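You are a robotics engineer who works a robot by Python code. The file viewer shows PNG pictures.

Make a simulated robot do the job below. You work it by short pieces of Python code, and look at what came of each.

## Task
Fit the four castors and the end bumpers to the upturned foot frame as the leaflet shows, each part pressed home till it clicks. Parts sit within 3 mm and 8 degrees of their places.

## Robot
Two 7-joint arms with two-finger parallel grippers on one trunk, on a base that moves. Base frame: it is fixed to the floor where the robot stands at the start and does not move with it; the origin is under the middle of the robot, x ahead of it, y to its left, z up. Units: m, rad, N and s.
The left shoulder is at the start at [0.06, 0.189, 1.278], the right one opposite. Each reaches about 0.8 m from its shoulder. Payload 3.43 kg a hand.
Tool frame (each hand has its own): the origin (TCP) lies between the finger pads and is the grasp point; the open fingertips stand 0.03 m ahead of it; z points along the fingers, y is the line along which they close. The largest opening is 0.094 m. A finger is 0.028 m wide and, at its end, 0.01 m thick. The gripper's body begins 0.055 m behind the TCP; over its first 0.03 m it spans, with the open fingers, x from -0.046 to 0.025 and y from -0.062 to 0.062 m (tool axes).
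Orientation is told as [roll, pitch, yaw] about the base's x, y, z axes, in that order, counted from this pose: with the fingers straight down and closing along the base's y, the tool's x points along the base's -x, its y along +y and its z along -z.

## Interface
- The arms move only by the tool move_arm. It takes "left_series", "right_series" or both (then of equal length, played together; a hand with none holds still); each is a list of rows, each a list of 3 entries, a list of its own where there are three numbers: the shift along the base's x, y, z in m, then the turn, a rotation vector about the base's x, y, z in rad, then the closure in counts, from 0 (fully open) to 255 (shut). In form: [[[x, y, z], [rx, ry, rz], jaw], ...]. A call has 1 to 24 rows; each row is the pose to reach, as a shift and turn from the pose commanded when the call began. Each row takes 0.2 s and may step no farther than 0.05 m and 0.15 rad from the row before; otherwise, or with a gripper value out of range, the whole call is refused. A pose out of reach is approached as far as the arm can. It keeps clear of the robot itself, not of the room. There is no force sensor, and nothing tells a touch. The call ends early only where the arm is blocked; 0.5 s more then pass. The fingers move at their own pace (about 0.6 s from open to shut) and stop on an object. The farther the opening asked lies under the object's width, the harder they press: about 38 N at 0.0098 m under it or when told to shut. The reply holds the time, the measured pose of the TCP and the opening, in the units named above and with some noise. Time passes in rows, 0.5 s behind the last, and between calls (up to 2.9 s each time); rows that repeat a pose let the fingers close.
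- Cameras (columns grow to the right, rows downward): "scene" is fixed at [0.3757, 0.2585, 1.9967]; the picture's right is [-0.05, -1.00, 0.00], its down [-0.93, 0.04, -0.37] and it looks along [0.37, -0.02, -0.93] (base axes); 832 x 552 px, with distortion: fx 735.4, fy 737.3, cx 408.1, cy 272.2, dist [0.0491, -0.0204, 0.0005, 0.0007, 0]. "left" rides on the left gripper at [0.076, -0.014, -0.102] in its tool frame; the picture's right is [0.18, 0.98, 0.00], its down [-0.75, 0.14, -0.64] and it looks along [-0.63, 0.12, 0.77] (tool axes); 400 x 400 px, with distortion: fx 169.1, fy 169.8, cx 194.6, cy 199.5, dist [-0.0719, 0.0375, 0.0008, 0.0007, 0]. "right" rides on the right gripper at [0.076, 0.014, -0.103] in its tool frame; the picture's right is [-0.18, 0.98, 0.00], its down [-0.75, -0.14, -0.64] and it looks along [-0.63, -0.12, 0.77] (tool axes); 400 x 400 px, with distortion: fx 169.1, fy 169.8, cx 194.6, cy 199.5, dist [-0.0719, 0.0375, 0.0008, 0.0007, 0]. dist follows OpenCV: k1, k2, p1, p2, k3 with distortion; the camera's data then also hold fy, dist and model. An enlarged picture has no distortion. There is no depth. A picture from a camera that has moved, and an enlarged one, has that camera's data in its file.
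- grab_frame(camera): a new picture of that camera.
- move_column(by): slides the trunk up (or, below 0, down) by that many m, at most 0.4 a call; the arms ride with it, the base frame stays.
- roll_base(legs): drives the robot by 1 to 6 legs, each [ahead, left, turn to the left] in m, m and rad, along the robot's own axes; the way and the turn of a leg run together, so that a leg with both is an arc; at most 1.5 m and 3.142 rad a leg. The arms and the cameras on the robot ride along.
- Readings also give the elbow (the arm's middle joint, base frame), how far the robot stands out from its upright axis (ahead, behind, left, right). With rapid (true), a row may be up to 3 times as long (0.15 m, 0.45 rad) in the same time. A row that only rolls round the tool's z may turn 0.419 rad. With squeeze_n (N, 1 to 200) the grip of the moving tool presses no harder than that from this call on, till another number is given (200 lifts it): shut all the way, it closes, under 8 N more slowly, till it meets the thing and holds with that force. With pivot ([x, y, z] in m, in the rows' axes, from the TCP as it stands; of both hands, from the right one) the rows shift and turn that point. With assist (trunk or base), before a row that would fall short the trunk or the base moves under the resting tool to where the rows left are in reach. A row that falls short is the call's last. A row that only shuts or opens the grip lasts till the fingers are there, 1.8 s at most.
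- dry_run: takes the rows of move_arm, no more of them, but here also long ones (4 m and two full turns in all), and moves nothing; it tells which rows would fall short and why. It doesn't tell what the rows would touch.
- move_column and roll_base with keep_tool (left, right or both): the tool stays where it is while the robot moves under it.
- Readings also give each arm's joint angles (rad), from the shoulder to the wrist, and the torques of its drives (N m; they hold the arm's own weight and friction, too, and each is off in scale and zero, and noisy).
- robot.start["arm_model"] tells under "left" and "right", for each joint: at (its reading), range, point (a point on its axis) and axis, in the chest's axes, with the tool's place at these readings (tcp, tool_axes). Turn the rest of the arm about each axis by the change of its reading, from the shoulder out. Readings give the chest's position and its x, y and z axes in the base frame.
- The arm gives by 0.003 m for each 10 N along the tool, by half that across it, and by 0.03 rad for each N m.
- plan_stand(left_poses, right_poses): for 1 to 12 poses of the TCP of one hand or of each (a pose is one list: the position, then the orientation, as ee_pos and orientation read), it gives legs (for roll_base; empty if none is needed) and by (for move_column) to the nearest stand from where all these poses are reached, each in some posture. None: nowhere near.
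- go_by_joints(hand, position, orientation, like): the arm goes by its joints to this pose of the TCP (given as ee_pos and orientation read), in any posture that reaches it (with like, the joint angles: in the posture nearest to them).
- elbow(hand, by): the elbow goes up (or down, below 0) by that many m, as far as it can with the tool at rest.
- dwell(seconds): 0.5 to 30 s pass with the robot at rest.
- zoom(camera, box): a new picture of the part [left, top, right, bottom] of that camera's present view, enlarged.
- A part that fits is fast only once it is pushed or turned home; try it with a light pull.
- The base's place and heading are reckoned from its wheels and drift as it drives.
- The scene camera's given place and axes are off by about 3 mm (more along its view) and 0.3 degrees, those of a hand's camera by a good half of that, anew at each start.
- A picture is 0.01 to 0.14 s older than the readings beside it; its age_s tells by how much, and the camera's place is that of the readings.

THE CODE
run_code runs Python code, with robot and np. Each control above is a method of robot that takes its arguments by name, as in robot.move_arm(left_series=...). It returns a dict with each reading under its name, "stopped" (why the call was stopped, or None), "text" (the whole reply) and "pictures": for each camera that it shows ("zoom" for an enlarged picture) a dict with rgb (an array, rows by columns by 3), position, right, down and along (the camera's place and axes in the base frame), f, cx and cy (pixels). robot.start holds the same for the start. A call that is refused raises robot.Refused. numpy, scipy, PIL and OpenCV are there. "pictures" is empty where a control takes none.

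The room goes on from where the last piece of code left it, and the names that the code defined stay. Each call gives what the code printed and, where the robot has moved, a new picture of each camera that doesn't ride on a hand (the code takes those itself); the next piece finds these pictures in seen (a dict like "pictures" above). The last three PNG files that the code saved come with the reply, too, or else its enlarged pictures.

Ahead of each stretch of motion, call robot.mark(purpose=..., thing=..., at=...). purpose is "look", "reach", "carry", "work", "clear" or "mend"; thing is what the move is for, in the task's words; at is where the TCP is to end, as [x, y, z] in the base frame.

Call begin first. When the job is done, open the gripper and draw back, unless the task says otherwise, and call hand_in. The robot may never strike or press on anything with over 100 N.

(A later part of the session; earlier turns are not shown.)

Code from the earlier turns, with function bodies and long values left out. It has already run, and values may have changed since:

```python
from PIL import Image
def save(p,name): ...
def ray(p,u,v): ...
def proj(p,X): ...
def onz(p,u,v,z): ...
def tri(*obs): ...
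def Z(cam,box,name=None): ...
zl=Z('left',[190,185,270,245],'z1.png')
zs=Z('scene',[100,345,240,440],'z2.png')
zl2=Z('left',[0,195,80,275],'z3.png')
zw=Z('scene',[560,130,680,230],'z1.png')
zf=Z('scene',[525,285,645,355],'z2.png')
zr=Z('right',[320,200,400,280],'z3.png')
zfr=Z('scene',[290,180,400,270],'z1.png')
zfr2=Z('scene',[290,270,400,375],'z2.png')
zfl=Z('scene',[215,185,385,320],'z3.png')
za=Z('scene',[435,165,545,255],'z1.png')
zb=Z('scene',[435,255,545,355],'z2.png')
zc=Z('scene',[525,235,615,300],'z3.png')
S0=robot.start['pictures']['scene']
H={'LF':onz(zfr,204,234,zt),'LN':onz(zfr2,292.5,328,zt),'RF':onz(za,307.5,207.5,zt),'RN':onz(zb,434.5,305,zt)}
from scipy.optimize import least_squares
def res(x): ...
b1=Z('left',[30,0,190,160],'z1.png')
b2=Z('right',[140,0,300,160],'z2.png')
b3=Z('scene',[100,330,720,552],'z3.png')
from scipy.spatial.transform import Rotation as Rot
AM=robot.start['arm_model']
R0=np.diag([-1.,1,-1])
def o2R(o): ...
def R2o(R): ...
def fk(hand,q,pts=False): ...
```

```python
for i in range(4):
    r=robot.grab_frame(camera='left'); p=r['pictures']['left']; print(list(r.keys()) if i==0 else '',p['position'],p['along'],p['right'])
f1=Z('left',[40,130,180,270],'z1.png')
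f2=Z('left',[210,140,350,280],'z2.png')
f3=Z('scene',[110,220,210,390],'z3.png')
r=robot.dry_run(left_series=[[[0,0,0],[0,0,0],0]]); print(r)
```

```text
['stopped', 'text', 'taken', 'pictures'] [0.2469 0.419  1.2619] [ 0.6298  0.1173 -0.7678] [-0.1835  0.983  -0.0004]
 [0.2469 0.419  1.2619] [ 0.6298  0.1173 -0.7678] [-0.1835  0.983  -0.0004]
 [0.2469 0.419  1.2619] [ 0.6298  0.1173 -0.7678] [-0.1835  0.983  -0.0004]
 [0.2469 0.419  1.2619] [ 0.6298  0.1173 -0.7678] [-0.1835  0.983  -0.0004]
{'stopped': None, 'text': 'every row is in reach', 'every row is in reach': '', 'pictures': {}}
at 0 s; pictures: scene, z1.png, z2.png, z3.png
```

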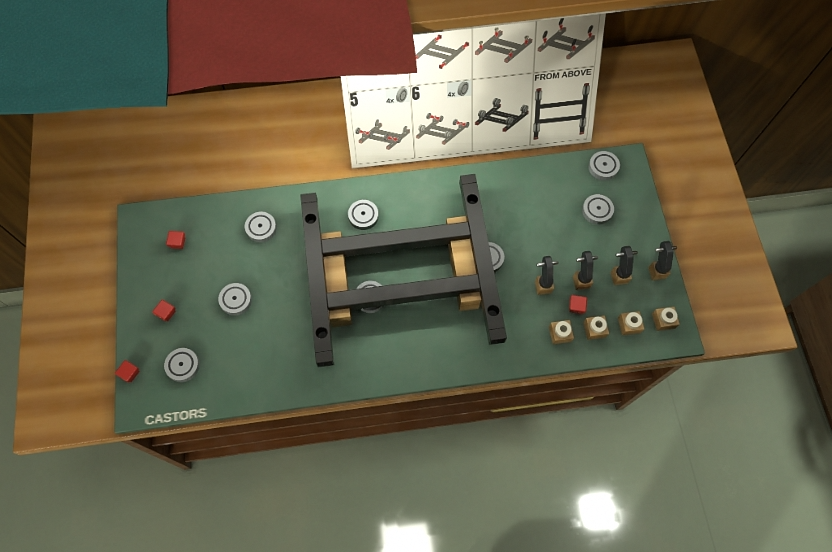

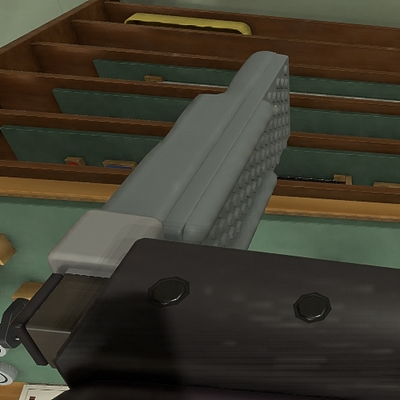

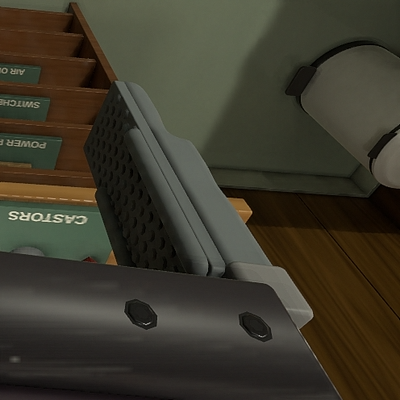

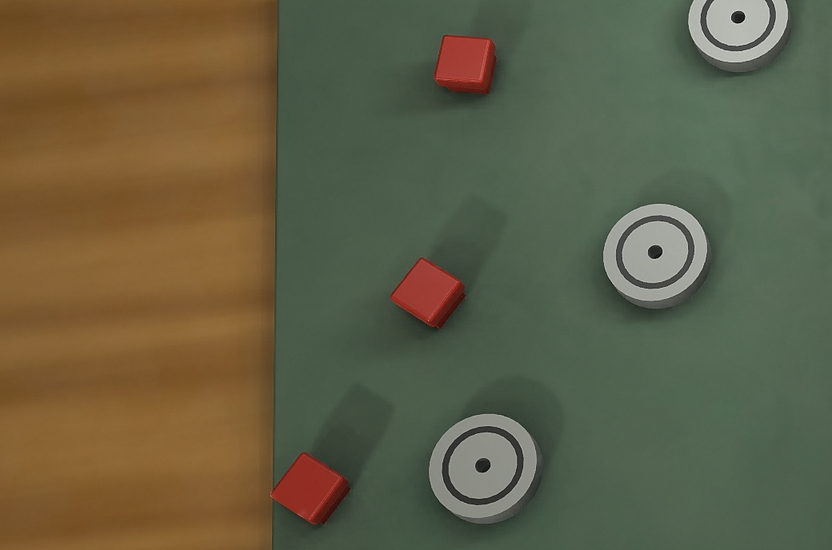

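```python
st=robot.start
TL=np.array(st['left_ee_pos']);RL=o2R(st['left_orientation'])
def intool(p,T,R):
    q=dict(p); q['position']=R.T@(np.array(p['position'])-T)
    for k in ['right','down','along']: q[k]=R.T@np.array(p[k])
    return q
def onplane(p,u,v,P,n):
    o,d=ray(p,u,v); n=np.array(n,float); return o+d*((np.array(P)-o)@n)/(d@n)
t1=intool(f1,TL,RL);t2=intool(f2,TL,RL)
print({k:t1[k] for k in ['position','right','down','along']})
g1=Z('left',[95,138,162,205],'z1.png'); g2=Z('left',[230,158,297,225],'z2.png')
for q in [(287,57),(290,137),(277,172),(248,248),(275,103),(200,243)]: print('f1',q,onplane(t1,*q,[0,-0.047,0],[0,1,0]))
for q in [(115,83),(84,148),(97,190),(115,262),(130,130),(195,272)]: print('f2',q,onplane(t2,*q,[0,0.047,0],[0,1,0]))
gb=Z('left',[10,205,50,245],'z3.png')
```

```text
{'position': array([ 0.0755, -0.0143, -0.1032]), 'right': array([0.1825, 0.9832, 0.0006]), 'down': array([-0.7542,  0.1404, -0.6415]), 'along': array([-0.6307,  0.1167,  0.7672])}
f1 (287, 57) [ 0.0156 -0.047   0.0224]
f1 (290, 137) [-0.0119 -0.047   0.0234]
f1 (277, 172) [-0.0142 -0.047   0.0076]
f1 (248, 248) [-0.0177 -0.047  -0.0203]
f1 (275, 103) [ 0.0083 -0.047   0.0089]
f1 (200, 243) [ 0.0068 -0.047  -0.0423]
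f2 (115, 83) [0.0137 0.047  0.0255]
f2 (84, 148) [-0.0129  0.047   0.0266]
f2 (97, 190) [-0.0137  0.047   0.0056]
f2 (115, 262) [-0.0166  0.047  -0.0208]
f2 (130, 130) [0.0106 0.047  0.0045]
f2 (195, 272) [ 0.0093  0.047  -0.0439]
at 0 s; pictures: z1.png, z2.png, z3.png
```

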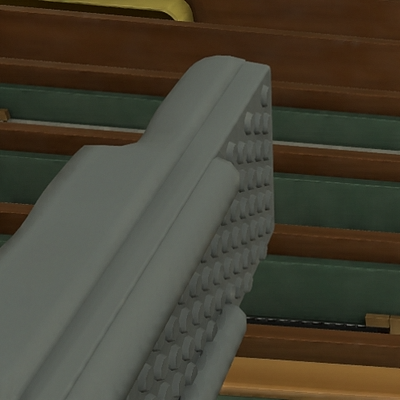

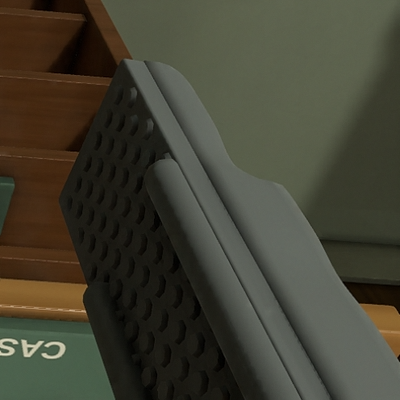

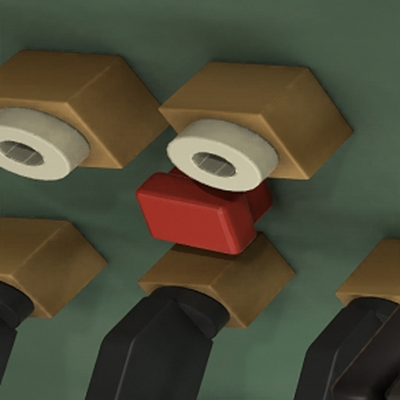

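```python
FC=np.mean([H[k] for k in H],axis=0)*[1,1,0]; FY=np.radians(5.05)
RF_=Rot.from_euler('z',FY).as_matrix()
def toF(X): return (np.array(X)-FC)@RF_
def frF(U): return np.array(U)@RF_.T+FC
for k in H: print(k,toF(H[k]))
# cap top of B4 by two views, corrected by the wheel-top offset
for a,b in [((326,102),(136,190)),((431,117),(151,238)),((420,218),(240,254)),((311,203),(226,203))]:
    pass
print('B4 top',tri((zf,372,160),(gb,190,221)))
print('S1 top',tri((zf,268,335),(gb,214,164)))
print('S1 block corner top',tri((zf,208,417),(gb,257,111)),'bottom',tri((zf,192,442),(gb,311,67)))
Bz={}
ims=[]
for k,(u,v) in {'B1':(175,239),'B2':(163,310),'B3':(127,371),'B4':(578,303)}.items():
    Bz[k]=Z('scene',[u-30,v-20,u+30,v+20])
    ims.append(np.asarray(Bz[k]['rgb'])[75:475,216:616])
    print(k,Bz[k]['f'])
Image.fromarray(np.vstack([np.hstack(ims[:2]),np.hstack(ims[2:])]).astype(np.uint8)).save('z1.png')
```

```text
LF [0.0953 0.1302 0.945 ]
LN [-0.0951  0.1297  0.945 ]
RF [ 0.0948 -0.1298  0.945 ]
RN [-0.095  -0.1301  0.945 ]
B4 top (array([ 0.7411, -0.025 ,  0.9177]), [0.0034261087449192597, 0.0034261087449193053])
S1 top (array([0.699 , 0.0051, 0.9263]), [0.003530192261617812, 0.0035301922616179627])
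S1 block corner top (array([0.6831, 0.018 , 0.9177]), [0.0042599375948276464, 0.004259937594827749]) bottom (array([0.6839, 0.0182, 0.8972]), [0.003515394159077338, 0.003515394159077449])
B1 10166.6
B2 10166.6
B3 10166.6
B4 10145.9
at 0 s; pictures: z1.png
```

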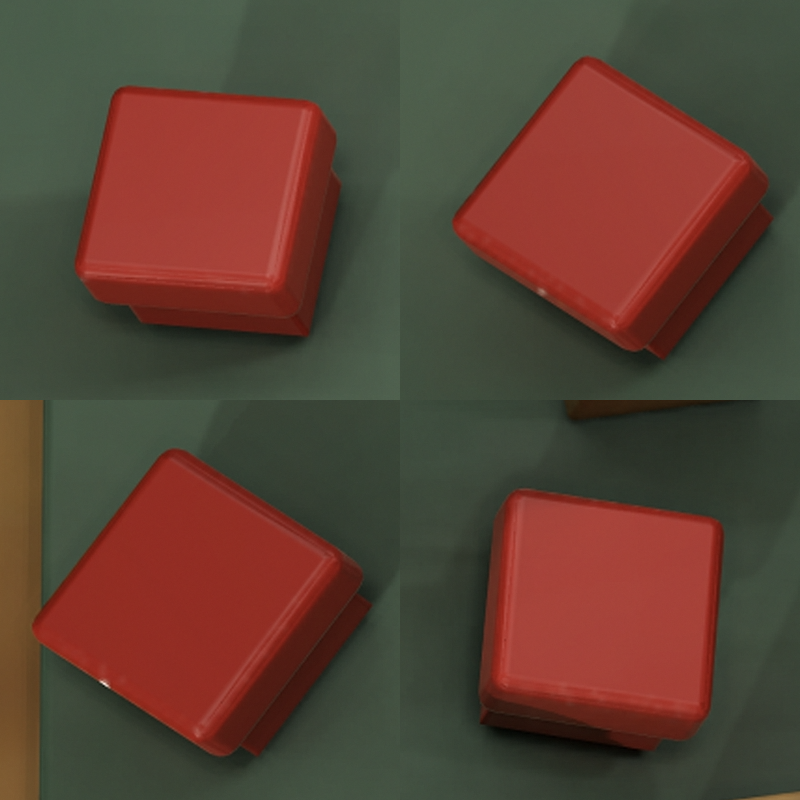

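```python
def Rz(a): return Rot.from_euler('z',a).as_matrix()
def Ry(a): return Rot.from_euler('y',a).as_matrix()
def Rx(a): return Rot.from_euler('x',a).as_matrix()
off=np.array([216,75])
# corners order: far-left, far-right, near-right, near-left
top={'B1':[(114,85),(321,101),(283,296),(74,280)],
     'B2':[(582-400,52),(756-400,157),(624-400,334),(449-400,226)],
     'B3':[(170,445-400),(346,556-400),(207,743-400),(29,631-400)],
     'B4':[(510-400,487-400),(724-400,516-400),(711-400,719-400),(493-400,689-400)]}
bot={'B1':{2:(308,335),3:(140,322),1:(341,180)},'B2':{1:(773-400,218),2:(664-400,360)},'B3':{1:(372,607-400),2:(256,758-400)},'B4':{2:(654-400,750-400),3:(481-400,725-400)}}
sg=np.array([[1,1],[1,-1],[-1,-1],[-1,1]])/2
zm=0.890
def res(x):
    w,wp,h=x[:3];out=[]
    for i,k in enumerate(top):
        c=x[3+3*i:5+3*i];R=Rz(x[5+3*i])[:2,:2]
        for j,q in enumerate(top[k]): out+=list(proj(Bz[k],np.r_[c+R@(sg[j]*w),zm+h])-off-q)
        for j,q in bot[k].items(): out+=list(proj(Bz[k],np.r_[c+R@(sg[j]*wp),zm])-off-q)
    return out
s=least_squares(res,[0.025,0.02,0.025,0.883,0.61,0,0.763,0.62,-0.6,0.67,0.666,-0.6,0.745,-0.023,-0.15])
print(s.x[:3],np.abs(s.fun).max())
BP={}
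for i,k in enumerate(top):
    BP[k]=(np.r_[s.x[3+3*i:5+3*i],zm],s.x[5+3*i]); print(k,BP[k][0],toF(BP[k][0]),np.degrees(BP[k][1]))
e1=Z('scene',[305,335,345,372],'z1.png')
e2=Z('scene',[478,315,518,350],'z2.png')
```

```text
[0.0246 0.0201 0.018 ] 3.6196095095071428
B1 [0.8878 0.6128 0.89  ] [0.1072 0.3531 0.89  ] -7.034477175885156
B2 [0.7667 0.622  0.89  ] [-0.0125  0.3729  0.89  ] -33.64543828042008
B3 [0.6721 0.6695 0.89  ] [-0.1026  0.4285  0.89  ] -33.5756438516966
B4 [ 0.7472 -0.0254  0.89  ] [-0.089  -0.2703  0.89  ] -11.396167991534146
at 0 s; pictures: z1.png, z2.png
```

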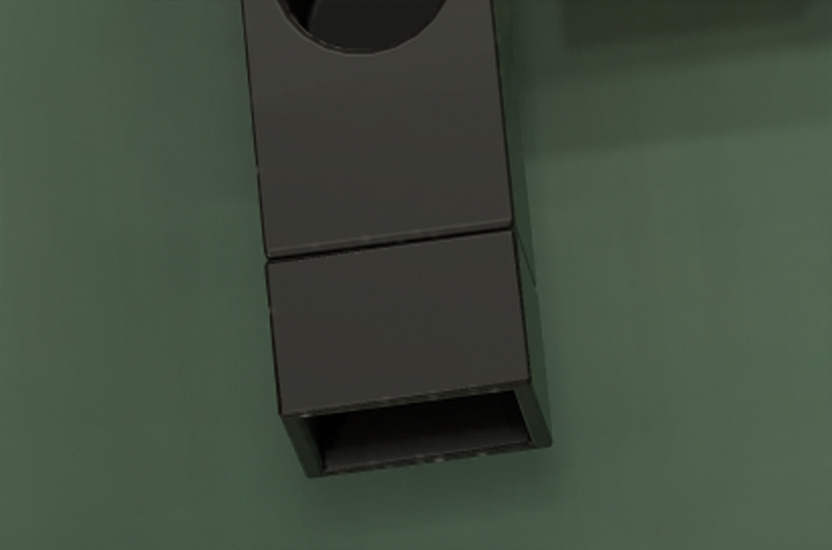

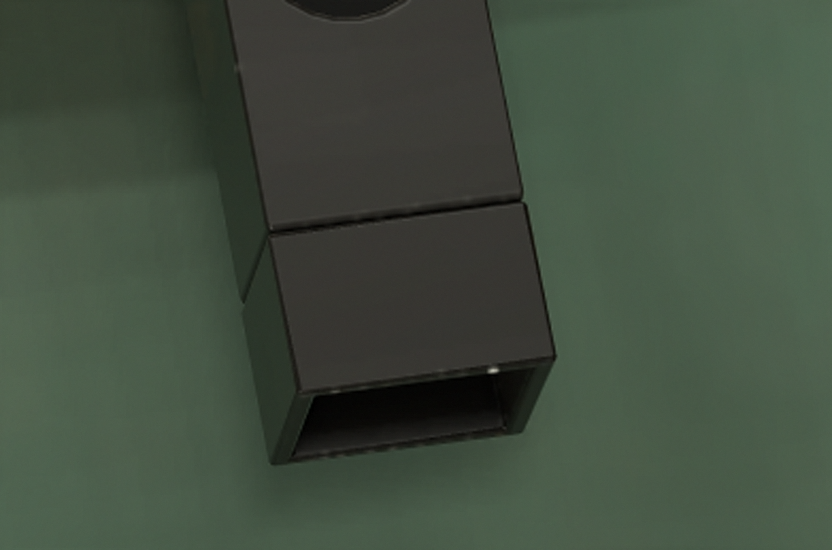

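```python
D=np.radians
def Rtool(phi,th,top):
    # fingers lean by th toward azimuth phi; top: camera above the hand
    return Rz(phi+np.pi)@Ry(th)@R0 if top else Rz(phi)@Ry(-th)@R0
def ik(hand,T,R,q0,w=0.002):
    rg=np.array(AM[hand]['range']); q0=np.clip(q0,rg[:,0]+1e-3,rg[:,1]-1e-3)
    def f(q):
        t,r=fk(hand,q); return np.r_[t-T,0.2*Rot.from_matrix(r@R.T).as_rotvec(),w*0.1*(q-q0)]
    s=least_squares(f,q0,bounds=(rg[:,0],rg[:,1]),max_nfev=60)
    return s.x,np.linalg.norm(s.fun[:6])
def chk(hand,base,U,R,zc=1.2768,name=''):
    T=np.array(U)-[base[0],base[1],zc]; best=None
    for q7 in (0,2,-2):
        q0=np.array(AM[hand]['at']);q0[6]=q7
        q0[0]=np.arctan2(T[1]-AM[hand]['point'][0][1],T[0]-0.06)*(1 if hand=='left' else -1)
        q,e=ik(hand,T,R,q0)
        if best is None or e<best[1]-1e-4: best=(q,e)
    P=fk(hand,best[0],True)[2]+[base[0],base[1],zc]
    print(name,hand,'err %.4f'%best[1],np.round(best[0],2),'elbow',np.round(P[3],2),'wrist',np.round(P[5],2))
A_=(-0.62,0.05)
chk('left',A_,[-0.11,0.415,0.935],Rtool(D(51.4),D(45),True),name='B3 a')
chk('left',A_,[-0.11,0.44,0.935],Rtool(D(-38.6),D(45),True),name='B3 b')
chk('left',A_,[-0.19,0.13,0.95],Rtool(0,D(45),False),name='LN')
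chk('right',A_,[-0.10,-0.267,0.935],Rtool(D(-16.4),D(33),True),name='B4')
chk('right',A_,[-0.19,-0.13,0.945],Rtool(0,D(57),False),name='RN')
chk('left',A_,[-0.03,0.385,0.935],Rtool(D(-38.6),D(45),False),name='B2 from A')
chk('left',A_,[0.09,0.355,0.935],Rtool(D(-12),D(45),False),name='B1 from A')
B_=(-0.42,0.05)
chk('left',B_,[-0.03,0.385,0.935],Rtool(D(-38.6),D(45),False),name='B2')
chk('left',B_,[0.09,0.355,0.935],Rtool(D(-12),D(45),False),name='B1')
chk('left',B_,[0.18,0.13,0.95],Rtool(0,0,False),name='LF')
chk('left',B_,[0.17,-0.13,0.95],Rtool(0,D(25),False),name='RF tilt')
chk('right',B_,[0.18,-0.13,0.95],Rtool(0,0,False),name='RF')
chk('right',B_,[0.095,0.13,1.0],Rtool(0,0,False),name='hole LF')
chk('right',B_,[-0.135,-0.40,0.945],Rtool(0,0,False),name='S4')
chk('right',B_,[0.14,-0.36,0.925],Rtool(0,D(30),True),name='W8')
```

```text
B3 a left err 0.0000 [ 0.17  0.97  0.53  1.49 -2.3   0.68 -0.16] elbow [-0.27  0.29  1.34] wrist [-0.2   0.3   1.08]
B3 b left err 0.0000 [0.71 1.21 0.25 1.28 1.35 0.79 0.56] elbow [-0.33  0.44  1.32] wrist [-0.22  0.53  1.08]
LN left err 0.0000 [-0.45  0.81  0.67  1.88  0.37 -0.99  0.12] elbow [-0.31  0.12  1.37] wrist [-0.33  0.13  1.09]
B4 right err 0.0000 [ 0.26  0.44  1.63  0.5  -1.61  0.01 -1.52] elbow [-0.38 -0.19  1.31] wrist [-0.21 -0.24  1.11]
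RN right err 0.0000 [-0.05  0.72  1.09  1.65  0.04 -1.31  0.01] elbow [-0.31 -0.13  1.32] wrist [-0.36 -0.13  1.06]
B2 from A left err 0.0000 [ 0.52  1.41 -0.04  1.26 -1.74 -0.73  0.74] elbow [-0.28  0.4   1.3 ] wrist [-0.14  0.48  1.08]
B1 from A left err 0.0000 [ 0.28  1.61 -0.15  0.93 -1.65 -0.34  1.29] elbow [-0.25  0.33  1.25] wrist [-0.05  0.39  1.08]
B2 left err 0.0000 [ 0.83  1.08  0.28  1.84 -1.45 -0.79 -0.08] elbow [-0.16  0.46  1.35] wrist [-0.14  0.48  1.08]
B1 left err 0.0000 [ 0.44  1.02  0.41  1.67 -0.68 -0.75  0.04] elbow [-0.09  0.37  1.35] wrist [-0.05  0.39  1.08]
LF left err 0.0000 [-0.2   1.44 -0.08  0.89  0.    0.89  0.2 ] elbow [-0.05  0.18  1.3 ] wrist [0.18 0.13 1.16]
RF tilt left err 0.0001 [-0.69  1.8  -0.21  0.35 -0.36  0.88  0.88] elbow [-0.12  0.04  1.2 ] wrist [ 0.08 -0.13  1.14]
RF right err 0.0000 [-0.02  1.39 -0.08  1.   -0.    0.83  0.02] elbow [-0.04 -0.13  1.31] wrist [ 0.18 -0.13  1.16]
hole LF right err 0.0000 [-0.53  1.22 -0.06  1.16 -0.    0.82  0.53] elbow [-0.1   0.02  1.36] wrist [0.09 0.13 1.21]
S4 right err 0.0000 [ 0.86  0.77  0.45  1.78 -0.01  0.14 -0.85] elbow [-0.18 -0.35  1.41] wrist [-0.13 -0.4   1.15]
W8 right err 0.0000 [0.5  1.13 0.32 1.23 1.62 0.24 1.08] elbow [-0.09 -0.29  1.33] wrist [ 0.04 -0.36  1.1 ]
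at 0 s; pictures: none, as the robot has not moved
```

```python
from scipy.spatial.transform import Slerp
ST={'r':robot.start}
CMD={}; JAW={'left':0,'right':0}
def meas(h): r=ST['r']; return np.array(r[h+'_ee_pos']),o2R(r[h+'_orientation'])
def sync():
    for h in ('left','right'): CMD[h]=meas(h)
sync()
def jw(w): return int(round(np.clip(255*(1-w/0.094),0,255)))
def leg_to(x,y,hd):
    x0,y0,h0=ST['r']['robot x, y, heading']; a=hd-h0
    d=Rz(-(h0+a/2))[:2,:2]@np.array([x-x0,y-y0]); k=1 if abs(a)<1e-6 else (a/2)/np.sin(a/2)
    return [float(d[0]*k),float(d[1]*k),float(a)]
A=frF([-0.62,0.05,0]); lg=leg_to(A[0],A[1],FY); print(A,lg)
robot.mark(purpose='reach',thing='end bumper',at=[float(x) for x in BP['B3'][0]+[-0.01,-0.01,0.04]])
r=robot.roll_base(legs=[lg]); ST['r']=r; sync(); print(r['text']); print(r['pictures'].keys())
```

```text
[0.19   0.2469 0.    ] [0.2003230215168028, 0.24011511232350044, 0.09413912722571365]
clock: 2.6
left_ee_pos: [0.4635, 0.7065, 1.1573]
left_orientation: [-0.001, 0.004, 0.096]
left_gripper_width: 0.0939
left_joint angles: [0.75, 0.375, 0.091, 1.995, 0.0, 0.682, -0.75]
left_joint torques: [0.1, -10.01, -7.54, -4.15, 0.02, 0.06, -0.05]
left_elbow: [0.3342, 0.5563, 1.552]
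right_ee_pos: [0.5084, 0.1128, 1.1553]
right_orientation: [0.0, 0.002, 0.096]
right_gripper_width: 0.0942
right_joint angles: [-0.101, 0.007, 0.305, 2.297, -0.002, 0.532, 0.103]
right_joint torques: [0.62, -6.68, -5.49, -3.38, -0.08, 0.05, -0.04]
right_elbow: [0.3422, 0.0801, 1.5754]
trunk travel left (down, up): [-0.85, 0.14]
robot x, y, heading: [0.1802, 0.2439, 0.094]
stands out: [0.379, 0.265, 0.496, 0.263]
chest position: [0.1844, 0.2457, 1.2774]
chest axes: [[0.9954, 0.0958, -0.0016], [-0.0958, 0.9954, -0.0016], [0.0014, 0.0017, 1.0]]
dict_keys([])
at 3 s; pictures: scene
```

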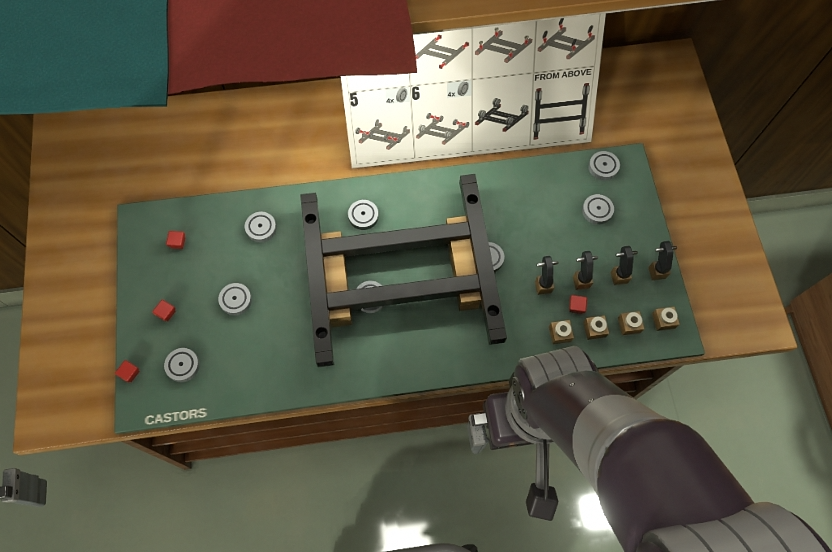

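```python
h1=Z('scene',[450,335,660,535],'z1.png')
def G(cam,name=None):
    p=robot.grab_frame(camera=cam)['pictures'][cam]
    if name: Image.fromarray(np.asarray(p['rgb']).astype(np.uint8)).resize((800,800),Image.BICUBIC).save(name)
    return p
gl=G('left','z2.png');gr=G('right','z3.png')
```

```text
at 3 s; pictures: z1.png, z2.png, z3.png
```

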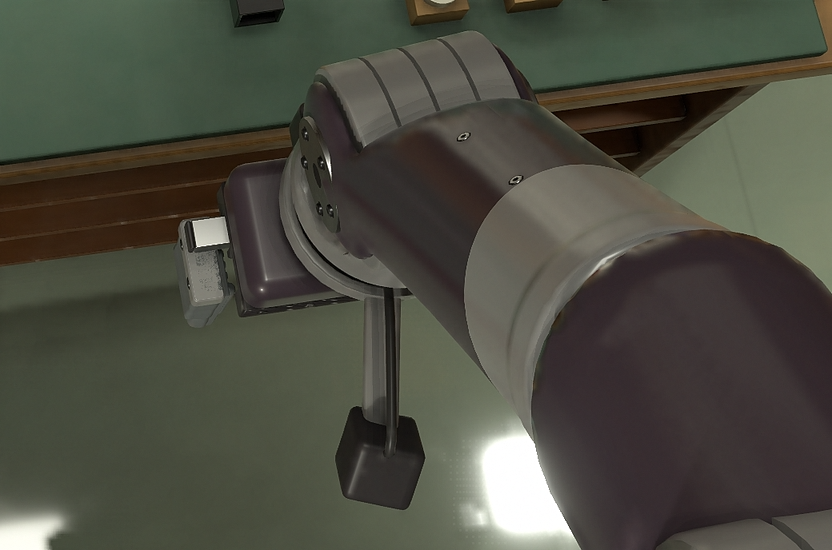

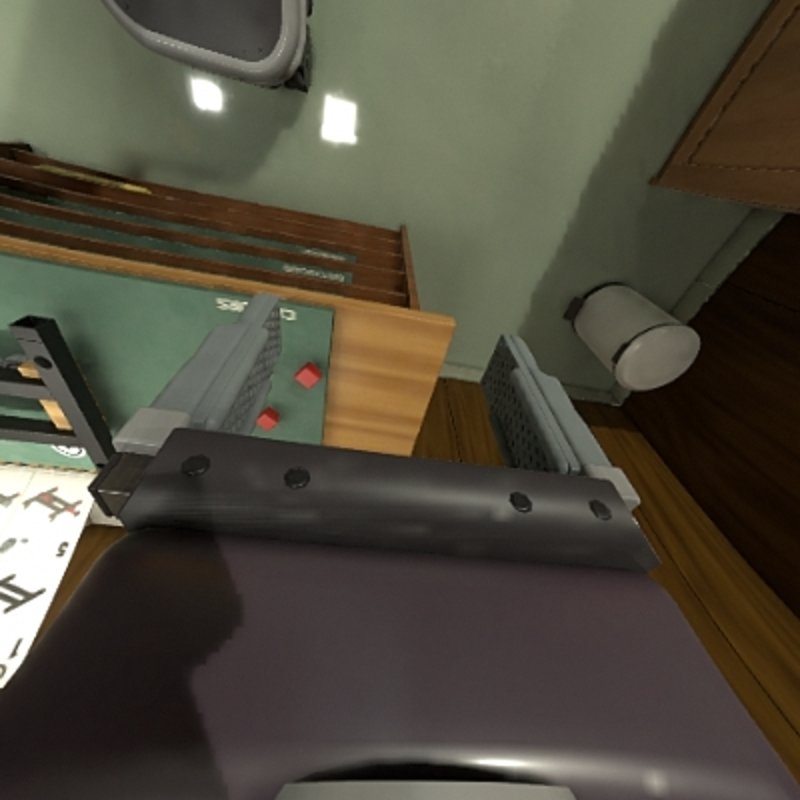

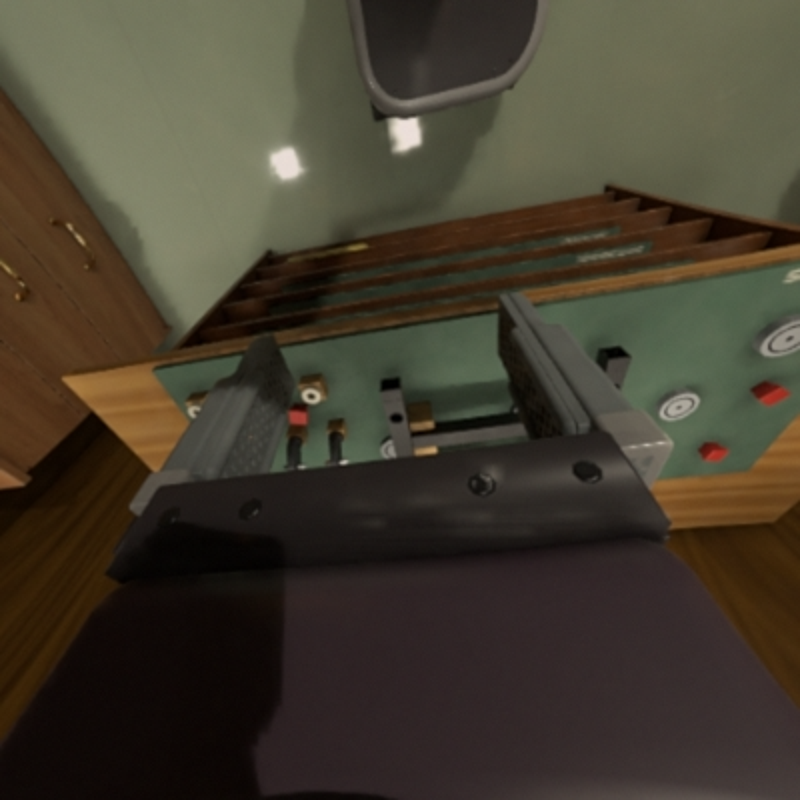

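```python
def Zs(cam,box,name=None,k=2):
    p=Z(cam,box)
    if name:
        im=Image.fromarray(np.asarray(p['rgb']).astype(np.uint8)); im=im.resize((im.width*k,im.height*k),Image.BICUBIC); im.save(name)
    return p
a1=Zs('left',[0,250,100,350])
Image.fromarray(np.asarray(a1['rgb']).astype(np.uint8)).rotate(180).resize((800,800),Image.BICUBIC).save('z1.png')
a2=Zs('left',[0,150,80,230],'z2.png')
a3=Zs('right',[140,170,220,250],'z3.png')
a4=Zs('left',[110,160,180,230]); a5=Zs('right',[290,150,400,260])
```

```text
at 3 s; pictures: z1.png, z2.png, z3.png
```

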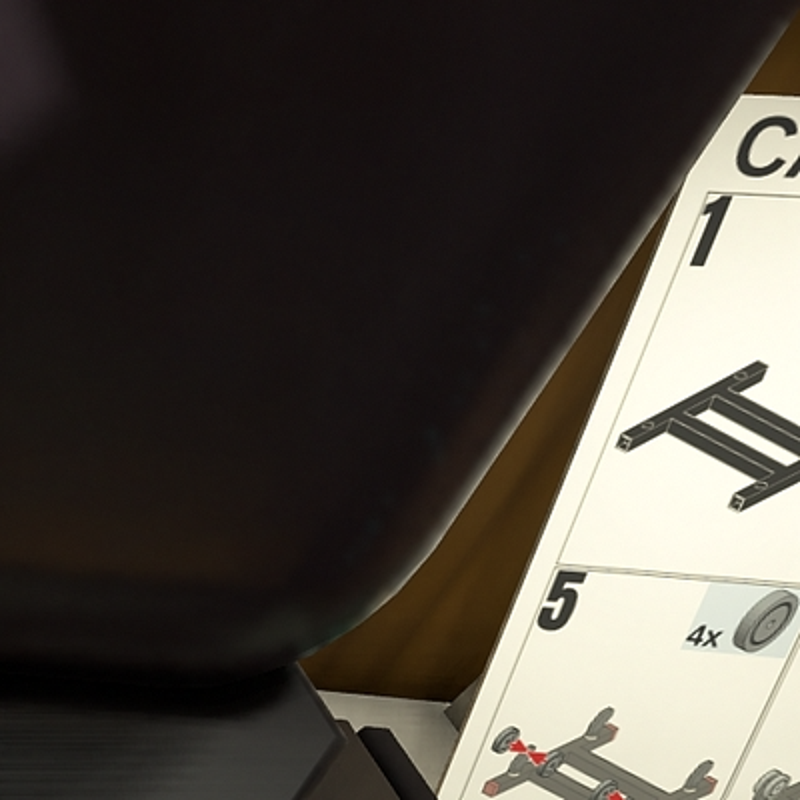

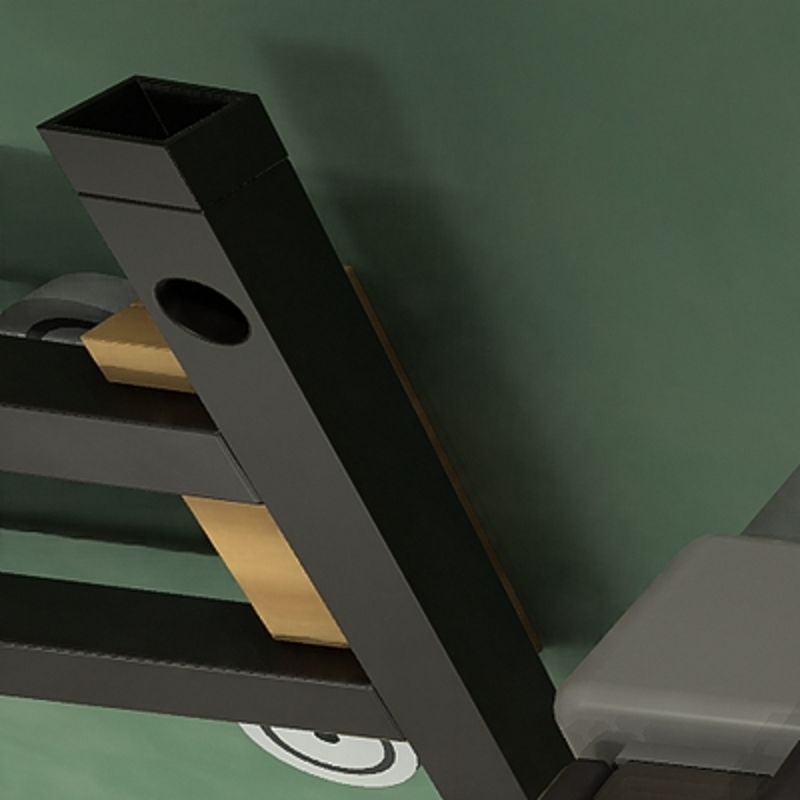

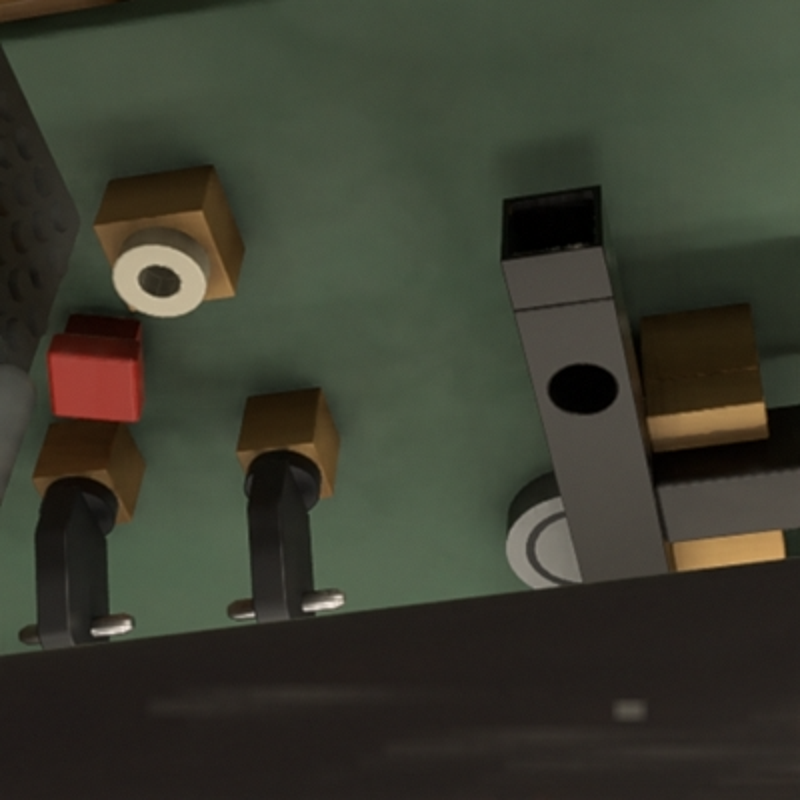

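```python
def k2(u,v): return ((u+0.5)/2-0.5,(v+0.5)/2-0.5)
for nm,p,q,U in [('LNh',a2,(203,311),(-0.095,0.13,0.945)),('ti',a2,(38,126),(-0.14,0.1175,0.945)),('to',a2,(166,143),(-0.14,0.1425,0.945)),('bo',a2,(258,93),(-0.14,0.1425,0.92)),('bi',a2,(135,75),(-0.14,0.1175,0.92)),
                 ('RNh',a3,(583,388),(-0.095,-0.13,0.945)),('to',a3,(501,260),(-0.14,-0.1425,0.945)),('ti',a3,(604,247),(-0.14,-0.1175,0.945)),('bi',a3,(601,185),(-0.14,-0.1175,0.92)),('bo',a3,(503,199),(-0.14,-0.1425,0.92))]:
    print(nm,toF(onz(p,*k2(*q),U[2]))-U)
print('S1',tri((zf,268,335),(a3,*k2(159,281))))
print('B4',tri((zf,372,160),(a3,*k2(98,386))))
print('axle L',tri((zc,136,254),(a3,*k2(344,599))),'R',tri((zc,319,232),(a3,*k2(228,611))))
def up2(p,name,k=2):
    im=Image.fromarray(np.asarray(p['rgb']).astype(np.uint8)); im.resize((im.width*k,im.height*k),Image.BICUBIC).save(name)
up2(a4,'z1.png');up2(a5,'z2.png')
```

```text
LNh [-0.0072 -0.0128  0.    ]
ti [-0.0072 -0.0125  0.    ]
to [-0.0081 -0.0129  0.    ]
bo [-0.0073 -0.0133  0.    ]
bi [-0.0068 -0.0133  0.    ]
RNh [-0.0055 -0.0119  0.    ]
to [-0.0055 -0.012   0.    ]
ti [-0.0051 -0.012   0.    ]
bi [-0.0052 -0.0121  0.    ]
bo [-0.0052 -0.0122  0.    ]
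S1 (array([ 0.7022, -0.0014,  0.9185]), [0.0072353507315418624, 0.007235350731541863])
B4 (array([ 0.7434, -0.0305,  0.9125]), [0.006775048617270487, 0.006775048617270462])
axle L (array([0.7982, 0.034 , 0.9473]), [0.006683628743028739, 0.0066836287430287]) R (array([0.7997, 0.0004, 0.9486]), [0.006904298571955466, 0.006904298571955414])
at 3 s; pictures: z1.png, z2.png
```

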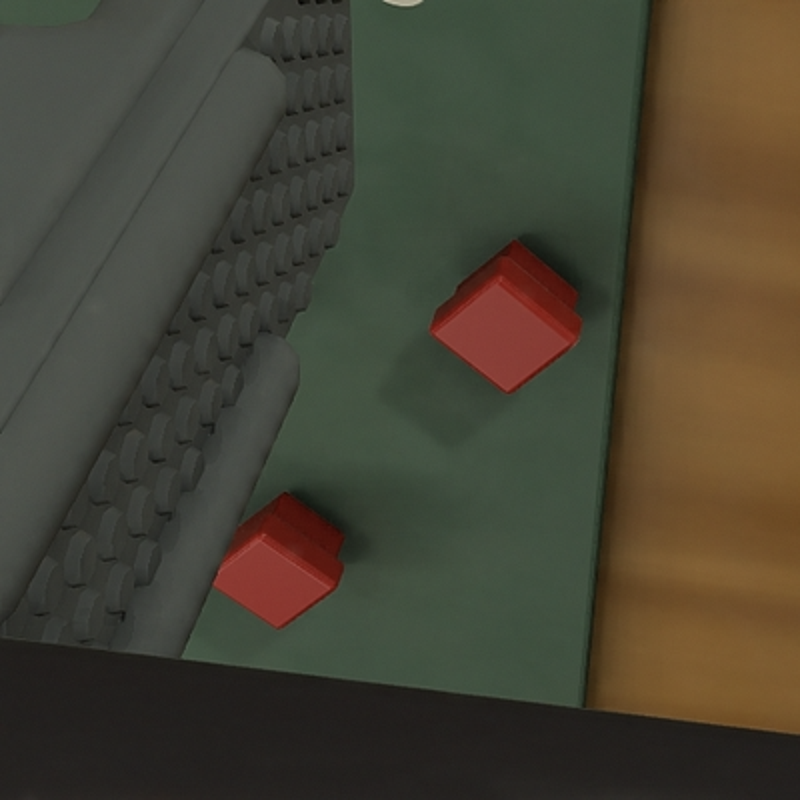

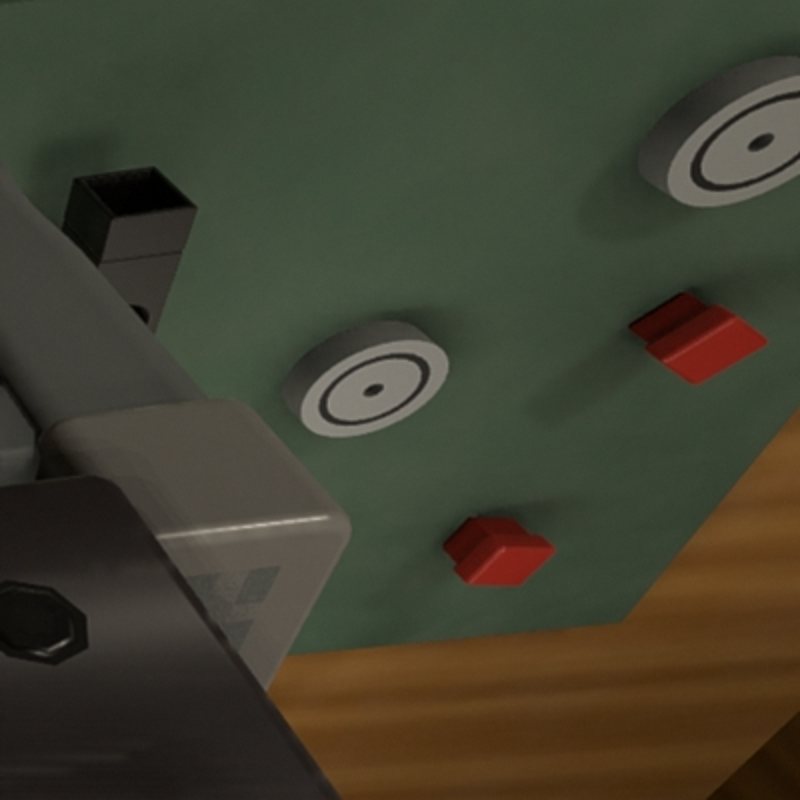

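```python
def camR(p): return np.array([p['right'],p['down'],p['along']]).T
for h,pp,rr in [('left',zl,robot.start),('left',G('left'),ST['r']),('right',zr,robot.start),('right',G('right'),ST['r'])]:
    T=np.array(rr[h+'_ee_pos']);R=o2R(rr[h+'_orientation'])
    t=intool(pp,T,R)
    q=rr[h+'_joint angles'];C=np.array(rr['chest axes']).T
    Tf,Rf=fk(h,q);Tf=C@Tf+rr['chest position'];Rf=C@Rf
    print(h,t['position'],t['along'],t['right'],'fk-read',Tf-T,Rot.from_matrix(Rf@R.T).as_rotvec())
print(gl['position'],gl['along'],gl['right'])
print(a2['position'],a2['along'],a2['right'],a2['f'],a2['cx'],a2['cy'])
```

```text
left [ 0.0755 -0.0143 -0.1032] [-0.6307  0.1167  0.7672] [0.1825 0.9832 0.0006] fk-read [-0.0015 -0.0014 -0.0009] [-0.001   0.0001 -0.0011]
left [ 0.0769 -0.014  -0.1034] [-0.6321  0.119   0.7658] [0.1857 0.9826 0.0005] fk-read [-0.0017 -0.0008  0.0005] [-0.0006 -0.0023 -0.0002]
right [ 0.0763  0.014  -0.1036] [-0.6296 -0.1188  0.7678] [-0.1848  0.9828  0.0005] fk-read [-0.0013 -0.0006 -0.001 ] [ 0.      0.0003 -0.0001]
right [ 0.0761  0.014  -0.104 ] [-0.6307 -0.1203  0.7666] [-0.1844  0.9829  0.0026] fk-read [-0.0019 -0.0017  0.0012] [-0.0015 -0.0023 -0.0005]
[0.3887 0.6853 1.261 ] [ 0.6148  0.178  -0.7684] [-0.279   0.9603 -0.0007]
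[0.3887 0.6853 1.261 ] [ 0.6148  0.178  -0.7684] [-0.279   0.9603 -0.0007] 818.8 971.0 248.2
at 3 s; pictures: none, as the robot has not moved
```

```python
LM={}
for sn,su in (('N',-1),('F',1)):
    for rn,sv in (('L',1),('R',-1)):
        LM[rn+sn+'h']=np.array([su*0.095,sv*0.13,0.945])
        for a,z in (('t',0.945),('b',0.92)):
            for b,v in (('o',0.1425),('i',0.1175)):
                LM[rn+sn+a+b]=np.array([su*0.14,sv*v,z])
        for b,v in (('o',0.1425),('i',0.1175)): LM[rn+sn+'s'+b]=np.array([su*0.124,sv*v,0.945])
OBS=[]
def strip(p): return {k:v for k,v in p.items() if k!='rgb'}
def ob(p,cam,stand,d,k=1,sig=1.0):
    for n,q in d.items(): OBS.append((strip(p),cam,stand,n,np.array(k2(*q) if k==2 else q,float),sig))
ob(zfr,'scene',None,{'LFh':(204,234),'LFto':(143,87),'LFti':(237,77),'W4':(526.5,202.5)})
ob(zfr2,'scene',None,{'LNh':(292.5,328)})
ob(e1,'scene',None,{'LNto':(279,415),'LNti':(531,379),'LNbo':(309,478),'LNbi':(553,445)},sig=2.5)
ob(e2,'scene',None,{'RNti':(298,393),'RNto':(557,357),'RNbi':(273,465),'RNbo':(524,432)},sig=2.5)
ob(za,'scene',None,{'RFh':(307.5,207.5),'RFti':(235,64),'RFto':(326,53)})
ob(zb,'scene',None,{'RNh':(434.5,305)})
ob(zw,'scene',None,{'W8':(334,186),'W7':(301,427)})
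ob(zf,'scene',None,{'S1':(266,334),'S2':(512,302),'B4':(372,160),'S1bt':(208,417),'S1bb':(192,442)})
ob(zfl,'scene',None,{'W1':(252,164),'W2':(148,459)})
ob(zs,'scene',None,{'O':(490,407),'W3':(476,110)})
ob(zc,'scene',None,{'A1l':(136,254),'A1r':(319,232)},sig=2)
ob(Bz['B3'],'scene',None,{'B3':(188+216,194+75)},sig=2); ob(Bz['B2'],'scene',None,{'B2':(203+216,192+75)},sig=2)
ob(zl,'left',0,{'O':(163,205)}); ob(zl2,'left',0,{'W8':(180,336),'W7':(167,284),'S2':(57,126)})
ob(gb,'left',0,{'B4':(190,221),'S1':(214,164),'S1bt':(257,111),'S1bb':(311,67)},sig=2)
ob(zr,'right',0,{'LFh':(277,306),'W1':(354,252),'LFto':(271,333),'LFti':(236,338)})
ob(a2,'left',1,{'LNh':(203,311),'LNti':(38,126),'LNto':(166,143),'LNbo':(258,93),'LNbi':(135,75),'W4':(328,737)},k=2)
ob(a4,'left',1,{'B3':(505,334),'B2':(275,578)},k=2,sig=1.5)
ob(a3,'right',1,{'RNh':(583,388),'RNto':(501,260),'RNti':(604,247),'RNbi':(601,185),'RNbo':(503,199),'S1':(159,281),'B4':(98,388),'A1l':(344,599),'A1r':(228,611)},k=2)
ob(a5,'right',1,{'W2':(374,390),'W3':(761,142),'B3':(716,349),'B2':(510,566),'LNti':(110,218),'LNto':(197,208),'LNbi':(74,178),'LNbo':(157,167)},k=2)
CAL={'scene':np.zeros(6),'left':np.zeros(6),'right':np.zeros(6)}
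STD={0:np.zeros(4),1:np.zeros(4)}
FREE={}
def s2F(X,s,S=None):
    d=(S or STD)[s] if s is not None else np.zeros(4)
    return Rz(d[2])@toF(X)+[d[0],d[1],d[3]]
def Rs2F(s,S=None):
    d=(S or STD)[s] if s is not None else np.zeros(4)
    return Rz(d[2])@RF_.T
def F2s(U,s):
    d=STD[s]; return frF(Rz(d[2]).T@(np.array(U,float)-[d[0],d[1],d[3]]))
def PF(p,cam,s,C=None,S=None):
    c=(C or CAL)[cam]; Rc=camR(p); U_,_,Vt=np.linalg.svd(Rc); Rc=U_@Vt
    pos=np.array(p['position'])+Rc@c[:3]; Rc=Rs2F(s,S)@Rc@Rot.from_rotvec(c[3:]).as_matrix()
    q=dict(p); q['position']=s2F(pos,s,S); q['right'],q['down'],q['along']=Rc.T; return q
def BA(verbose=True):
    names=sorted({o[3] for o in OBS if o[3] not in LM}); sts=sorted(STD)
    pics=[];idx=[]
    for o in OBS:
        key=(o[1],o[2],tuple(np.round(o[0]['position'],5)))
        if key not in pics: pics.append(key)
        idx.append(pics.index(key))
    for n in names:
        if n not in FREE:
            oo=[(PF(o[0],o[1],o[2]),*o[4]) for o in OBS if o[3]==n]
            FREE[n]=tri(*oo)[0] if len(oo)>1 else onz(*oo[0],0.91)
    x0=np.r_[CAL['scene'],CAL['left'],CAL['right'],np.concatenate([STD[s] for s in sts]),np.concatenate([FREE[n] for n in names])]
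    def un(x):
        C={'scene':x[:6],'left':x[6:12],'right':x[12:18]};S={s:x[18+4*i:22+4*i] for i,s in enumerate(sts)};o=18+4*len(sts)
        return C,S,{n:x[o+3*i:o+3*i+3] for i,n in enumerate(names)}
    def res(x):
        C,S,P=un(x);out=[];cache={}
        for p,cam,s,n,q,sig in OBS:
            pf=PF(p,cam,s,C,S); X=LM[n] if n in LM else P[n]
            dist=np.linalg.norm(X-pf['position'])
            sg=np.hypot(sig,p['f']*(0.0001/dist+(0 if cam=='scene' else 0.0004)))
            out+=list((proj(pf,X)-q)/sg)
        out+=list(C['scene']/[.01,.01,.01,.01,.01,.01])
        for h in('left','right'): out+=list(C[h]/[.002,.002,.003,.003,.003,.003])
        for s in sts: out+=list(S[s]/[.03,.03,.03,.01])
        for s in sts[1:]: out.append((S[s][3]-S[sts[0]][3])/0.0005)
        return np.array(out)
    s=least_squares(res,x0,x_scale=1e-3,loss='soft_l1')
    C,S,P=un(s.x);CAL.update(C);STD.update(S);FREE.update(P)
    if verbose:
        print(CAL,STD,sep='\n'); r=s.fun[:2*len(OBS)].reshape(-1,2)
        print('rms',np.sqrt((r**2).mean()),[(OBS[i][1],OBS[i][2],OBS[i][3],np.round(r[i],1)) for i in np.argsort(-np.linalg.norm(r,axis=1))[:5]])
BA()
for n,v in FREE.items(): print(n,v)
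```

```text
{'scene': array([-0.0067,  0.0056,  0.0004,  0.0049,  0.0058, -0.0004]), 'left': array([ 0.0025,  0.0008, -0.0008,  0.0043, -0.0009, -0.002 ]), 'right': array([-0.0022, -0.0003,  0.0022,  0.0057,  0.0025,  0.0041])}
{0: array([ 0.0043,  0.0064, -0.005 , -0.0006]), 1: array([ 0.0084,  0.0132,  0.0059, -0.0004])}
rms 18.907650084376517 [('right', 1, 'B3', array([ 136.3, -114.6])), ('right', 1, 'B2', array([  80.8, -104.7])), ('left', 1, 'B3', array([ 4.5, -1.2])), ('right', 1, 'W3', array([-0.3,  4.5])), ('left', 1, 'W4', array([-0.5, -4.2]))]
A1l [-0.0333 -0.208   0.9506]
A1r [-0.0332 -0.242   0.9498]
B2 [-0.0105  0.3733  0.903 ]
B3 [-0.0993  0.4307  0.8979]
B4 [-0.0909 -0.2684  0.9135]
O [-0.1776  0.3498  0.8903]
S1 [-0.1302 -0.2341  0.922 ]
S1bb [-0.1441 -0.2202  0.8923]
S1bt [-0.1449 -0.2196  0.9139]
S2 [-0.1302 -0.2892  0.922 ]
W1 [0.1134 0.2157 0.9057]
W2 [-0.0082  0.2626  0.9079]
W3 [-0.1039  0.3466  0.9092]
W4 [0.116  0.0462 0.9003]
W7 [ 0.0721 -0.3417  0.9035]
W8 [ 0.1518 -0.3709  0.9039]
at 3 s; pictures: none, as the robot has not moved
```

```python
OBS=[o for o in OBS if not(o[1]=='right' and o[3] in('B3','B2'))]
ob(a5,'right',1,{'B2':(716,349),'B1':(510,566)},k=2,sig=1.5)
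ob(Bz['B1'],'scene',None,{'B1':(198+216,190+75)},sig=2)
FREE.clear();BA()
for n,v in FREE.items(): print(n,v)
```

```text
{'scene': array([-0.0042,  0.0032, -0.0005,  0.0027,  0.0035, -0.0001]), 'left': array([-0.0001,  0.0005, -0.0015,  0.0001,  0.0008,  0.    ]), 'right': array([ 0.0002, -0.0006,  0.0018, -0.0004, -0.0013, -0.0003])}
{0: array([ 0.0047,  0.0075, -0.0079, -0.0017]), 1: array([ 0.0077,  0.0117, -0.0032, -0.0018])}
rms 0.5700807098661782 [('right', 0, 'LFti', array([-1.9,  0.4])), ('scene', None, 'RFti', array([-1.9, -0.4])), ('scene', None, 'RNbi', array([-1.5,  0.6])), ('left', 1, 'LNto', array([0.5, 1.5])), ('right', 1, 'S1', array([1.5, 0.7]))]
A1l [-0.0335 -0.2082  0.951 ]
A1r [-0.0335 -0.2421  0.9504]
B1 [0.1053 0.3518 0.9117]
B2 [-0.0136  0.3719  0.9106]
B3 [-0.1034  0.4273  0.9105]
B4 [-0.091  -0.2685  0.9133]
O [-0.1788  0.349   0.8951]
S1 [-0.1301 -0.2344  0.9215]
S1bb [-0.144  -0.2204  0.8917]
S1bt [-0.1448 -0.2199  0.9133]
S2 [-0.1301 -0.2895  0.9213]
W1 [0.1142 0.2162 0.9044]
W2 [-0.0062  0.2637  0.9034]
W3 [-0.1019  0.3488  0.903 ]
W4 [0.114  0.0464 0.904 ]
W7 [ 0.0715 -0.3412  0.9043]
W8 [ 0.1506 -0.3701  0.9052]
at 3 s; pictures: none, as the robot has not moved
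```

```python
SID=[1]
def toS(U,R): return F2s(U,SID[0]),Rs2F(SID[0]).T@R
def cmdF(h): return s2F(CMD[h][0],SID[0]),Rs2F(SID[0])@CMD[h][1]
def measF(h): T,R=meas(h); return s2F(T,SID[0]),Rs2F(SID[0])@R
def ang(Ra,Rb): return np.linalg.norm(Rot.from_matrix(Rb@Ra.T).as_rotvec())
def path(h,wps,step=0.04,rstep=0.135):
    # wps: (U,R,jaw[,step]) in frame coordinates; returns list of (U,R,jaw)
    U0,Ra=cmdF(h); j0=JAW[h]; out=[]
    for w in wps:
        U1=np.array(w[0],float) if w[0] is not None else U0; Rb=w[1] if w[1] is not None else Ra; j1=w[2] if len(w)>2 and w[2] is not None else j0
        s=w[3] if len(w)>3 else step
        n=max(1,int(np.ceil(max(np.linalg.norm(U1-U0)/s,ang(Ra,Rb)/rstep)-1e-9)))
        rv=Rot.from_matrix(Rb@Ra.T).as_rotvec()
        for i in range(1,n+1):
            t=i/n; out.append((U0+(U1-U0)*t,Rot.from_rotvec(rv*t).as_matrix()@Ra,int(round(j0+(j1-j0)*t))))
        U0,Ra,j0=U1,Rb,j1
    return out
def rows(h,ps):
    T0,Ra=CMD[h]; o=[]
    for U,R,j in ps:
        T,Rb=toS(U,R); o.append([[float(x) for x in T-T0],[float(x) for x in Rot.from_matrix(Rb@Ra.T).as_rotvec()],int(j)])
    return o
def dry(h,wps):
    ps=[];U0,Ra=cmdF(h)
    for w in wps:
        U0=np.array(w[0],float) if w[0] is not None else U0; Ra=w[1] if w[1] is not None else Ra; ps.append((U0,Ra,JAW[h]))
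    r=robot.dry_run(**{h+'_series':rows(h,ps)}); print(h,'dry:',r['text']); return r
PAIRS={'left':[],'right':[]}
def status(hs=('left','right')):
    r=ST['r']
    for h in hs:
        U,R=measF(h);Uc,Rc=cmdF(h)
        print(h,'at',U,'err',np.round((U-Uc)*1000,1),'mrad',np.round(Rot.from_matrix(R@Rc.T).as_rotvec()*1000),'w',r[h+'_gripper_width'],'q',np.round(r[h+'_joint angles'],2),'tq',r[h+'_joint torques'],'elb',np.round(s2F(r[h+'_elbow'],SID[0]),2))
def play(P,**kw):
    n=max(len(v) for v in P.values())
    P={h:v+[v[-1]]*(n-len(v)) for h,v in P.items()}
    nc=int(np.ceil(n/24)); cuts=np.linspace(0,n,nc+1).round().astype(int)
    for a,b in zip(cuts[:-1],cuts[1:]):
        r=robot.move_arm(**{h+'_series':rows(h,v[a:b]) for h,v in P.items()},**kw); ST['r']=r
        for h,v in P.items(): CMD[h]=toS(*v[b-1][:2]); JAW[h]=v[b-1][2]
        if r['stopped']:
            print('STOPPED',r['stopped']); print(r['text']); status(P.keys())
            for h in P: CMD[h]=meas(h)
            raise RuntimeError('stopped')
    status(P.keys()); return r
def mv(L=None,R=None,**kw):
    P={}
    if L: P['left']=path('left',L)
    if R: P['right']=path('right',R)
    return play(P,**kw)
def mark(purpose,thing,U): robot.mark(purpose=purpose,thing=thing,at=[float(x) for x in F2s(U,SID[0])])
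CORNER=np.array([-0.014,0,0.029])
print(cmdF('left'),cmdF('right')[0])
RB3=Rtool(D(51.4),D(45),True); RB4=Rtool(D(-16.4),D(45),True); RN_=Rtool(0,D(45),False)
gB3=np.array([-0.1034,0.4273,0.905])-RB3@CORNER; gB4=np.array([-0.091,-0.2685,0.905])-RB4@CORNER
look=([-0.25,0.47,1.15],Rtool(D(-10),D(65),False))
preN=lambda sv: np.array([-0.19,sv*0.13,0.9325])-RN_@CORNER
dry('left',[look,(gB3+[0,0,0.06],RB3),(gB3,RB3),(gB3+[0,0,0.06],RB3),(preN(1),RN_)])
dry('left',[(gB3+[0,0,0.06],RB3),(gB3,RB3),(gB3+[0,0,0.06],RB3),(preN(1),RN_)])
dry('right',[(gB4+[0,0,0.08],RB4),(gB4,RB4),(gB4+[0,0,0.08],RB4),(preN(-1),RN_)])
```

```text
(array([-0.2979,  0.4964,  1.1555]), array([[-1.    , -0.0046, -0.004 ],
       [-0.0046,  1.    , -0.001 ],
       [ 0.004 , -0.001 , -1.    ]])) [-0.3073 -0.0989  1.1535]
left dry: left hand would fall short: row 1, 2, 3, 4, 5 (row 1: joint 6 at its end (1 is at the shoulder); short by 0.004 m and 0.105 rad; another posture of the arm reaches the last pose; with assist the robot looks for a place from which the rows are in reach)
left dry: left hand would fall short: row 4 (row 4: joint 3, 7 at its end (1 is at the shoulder); short by 0.005 m and 0.052 rad; another posture of the arm reaches the last pose; with assist the robot looks for a place from which the rows are in reach)
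right dry: right hand would fall short: row 1, 2, 3, 4 (row 1: joint 3, 5 at its end (1 is at the shoulder); short by 0.011 m and 0.105 rad; another posture of the arm reaches the last pose; with assist the robot looks for a place from which the rows are in reach)
at 3 s; pictures: scene
```

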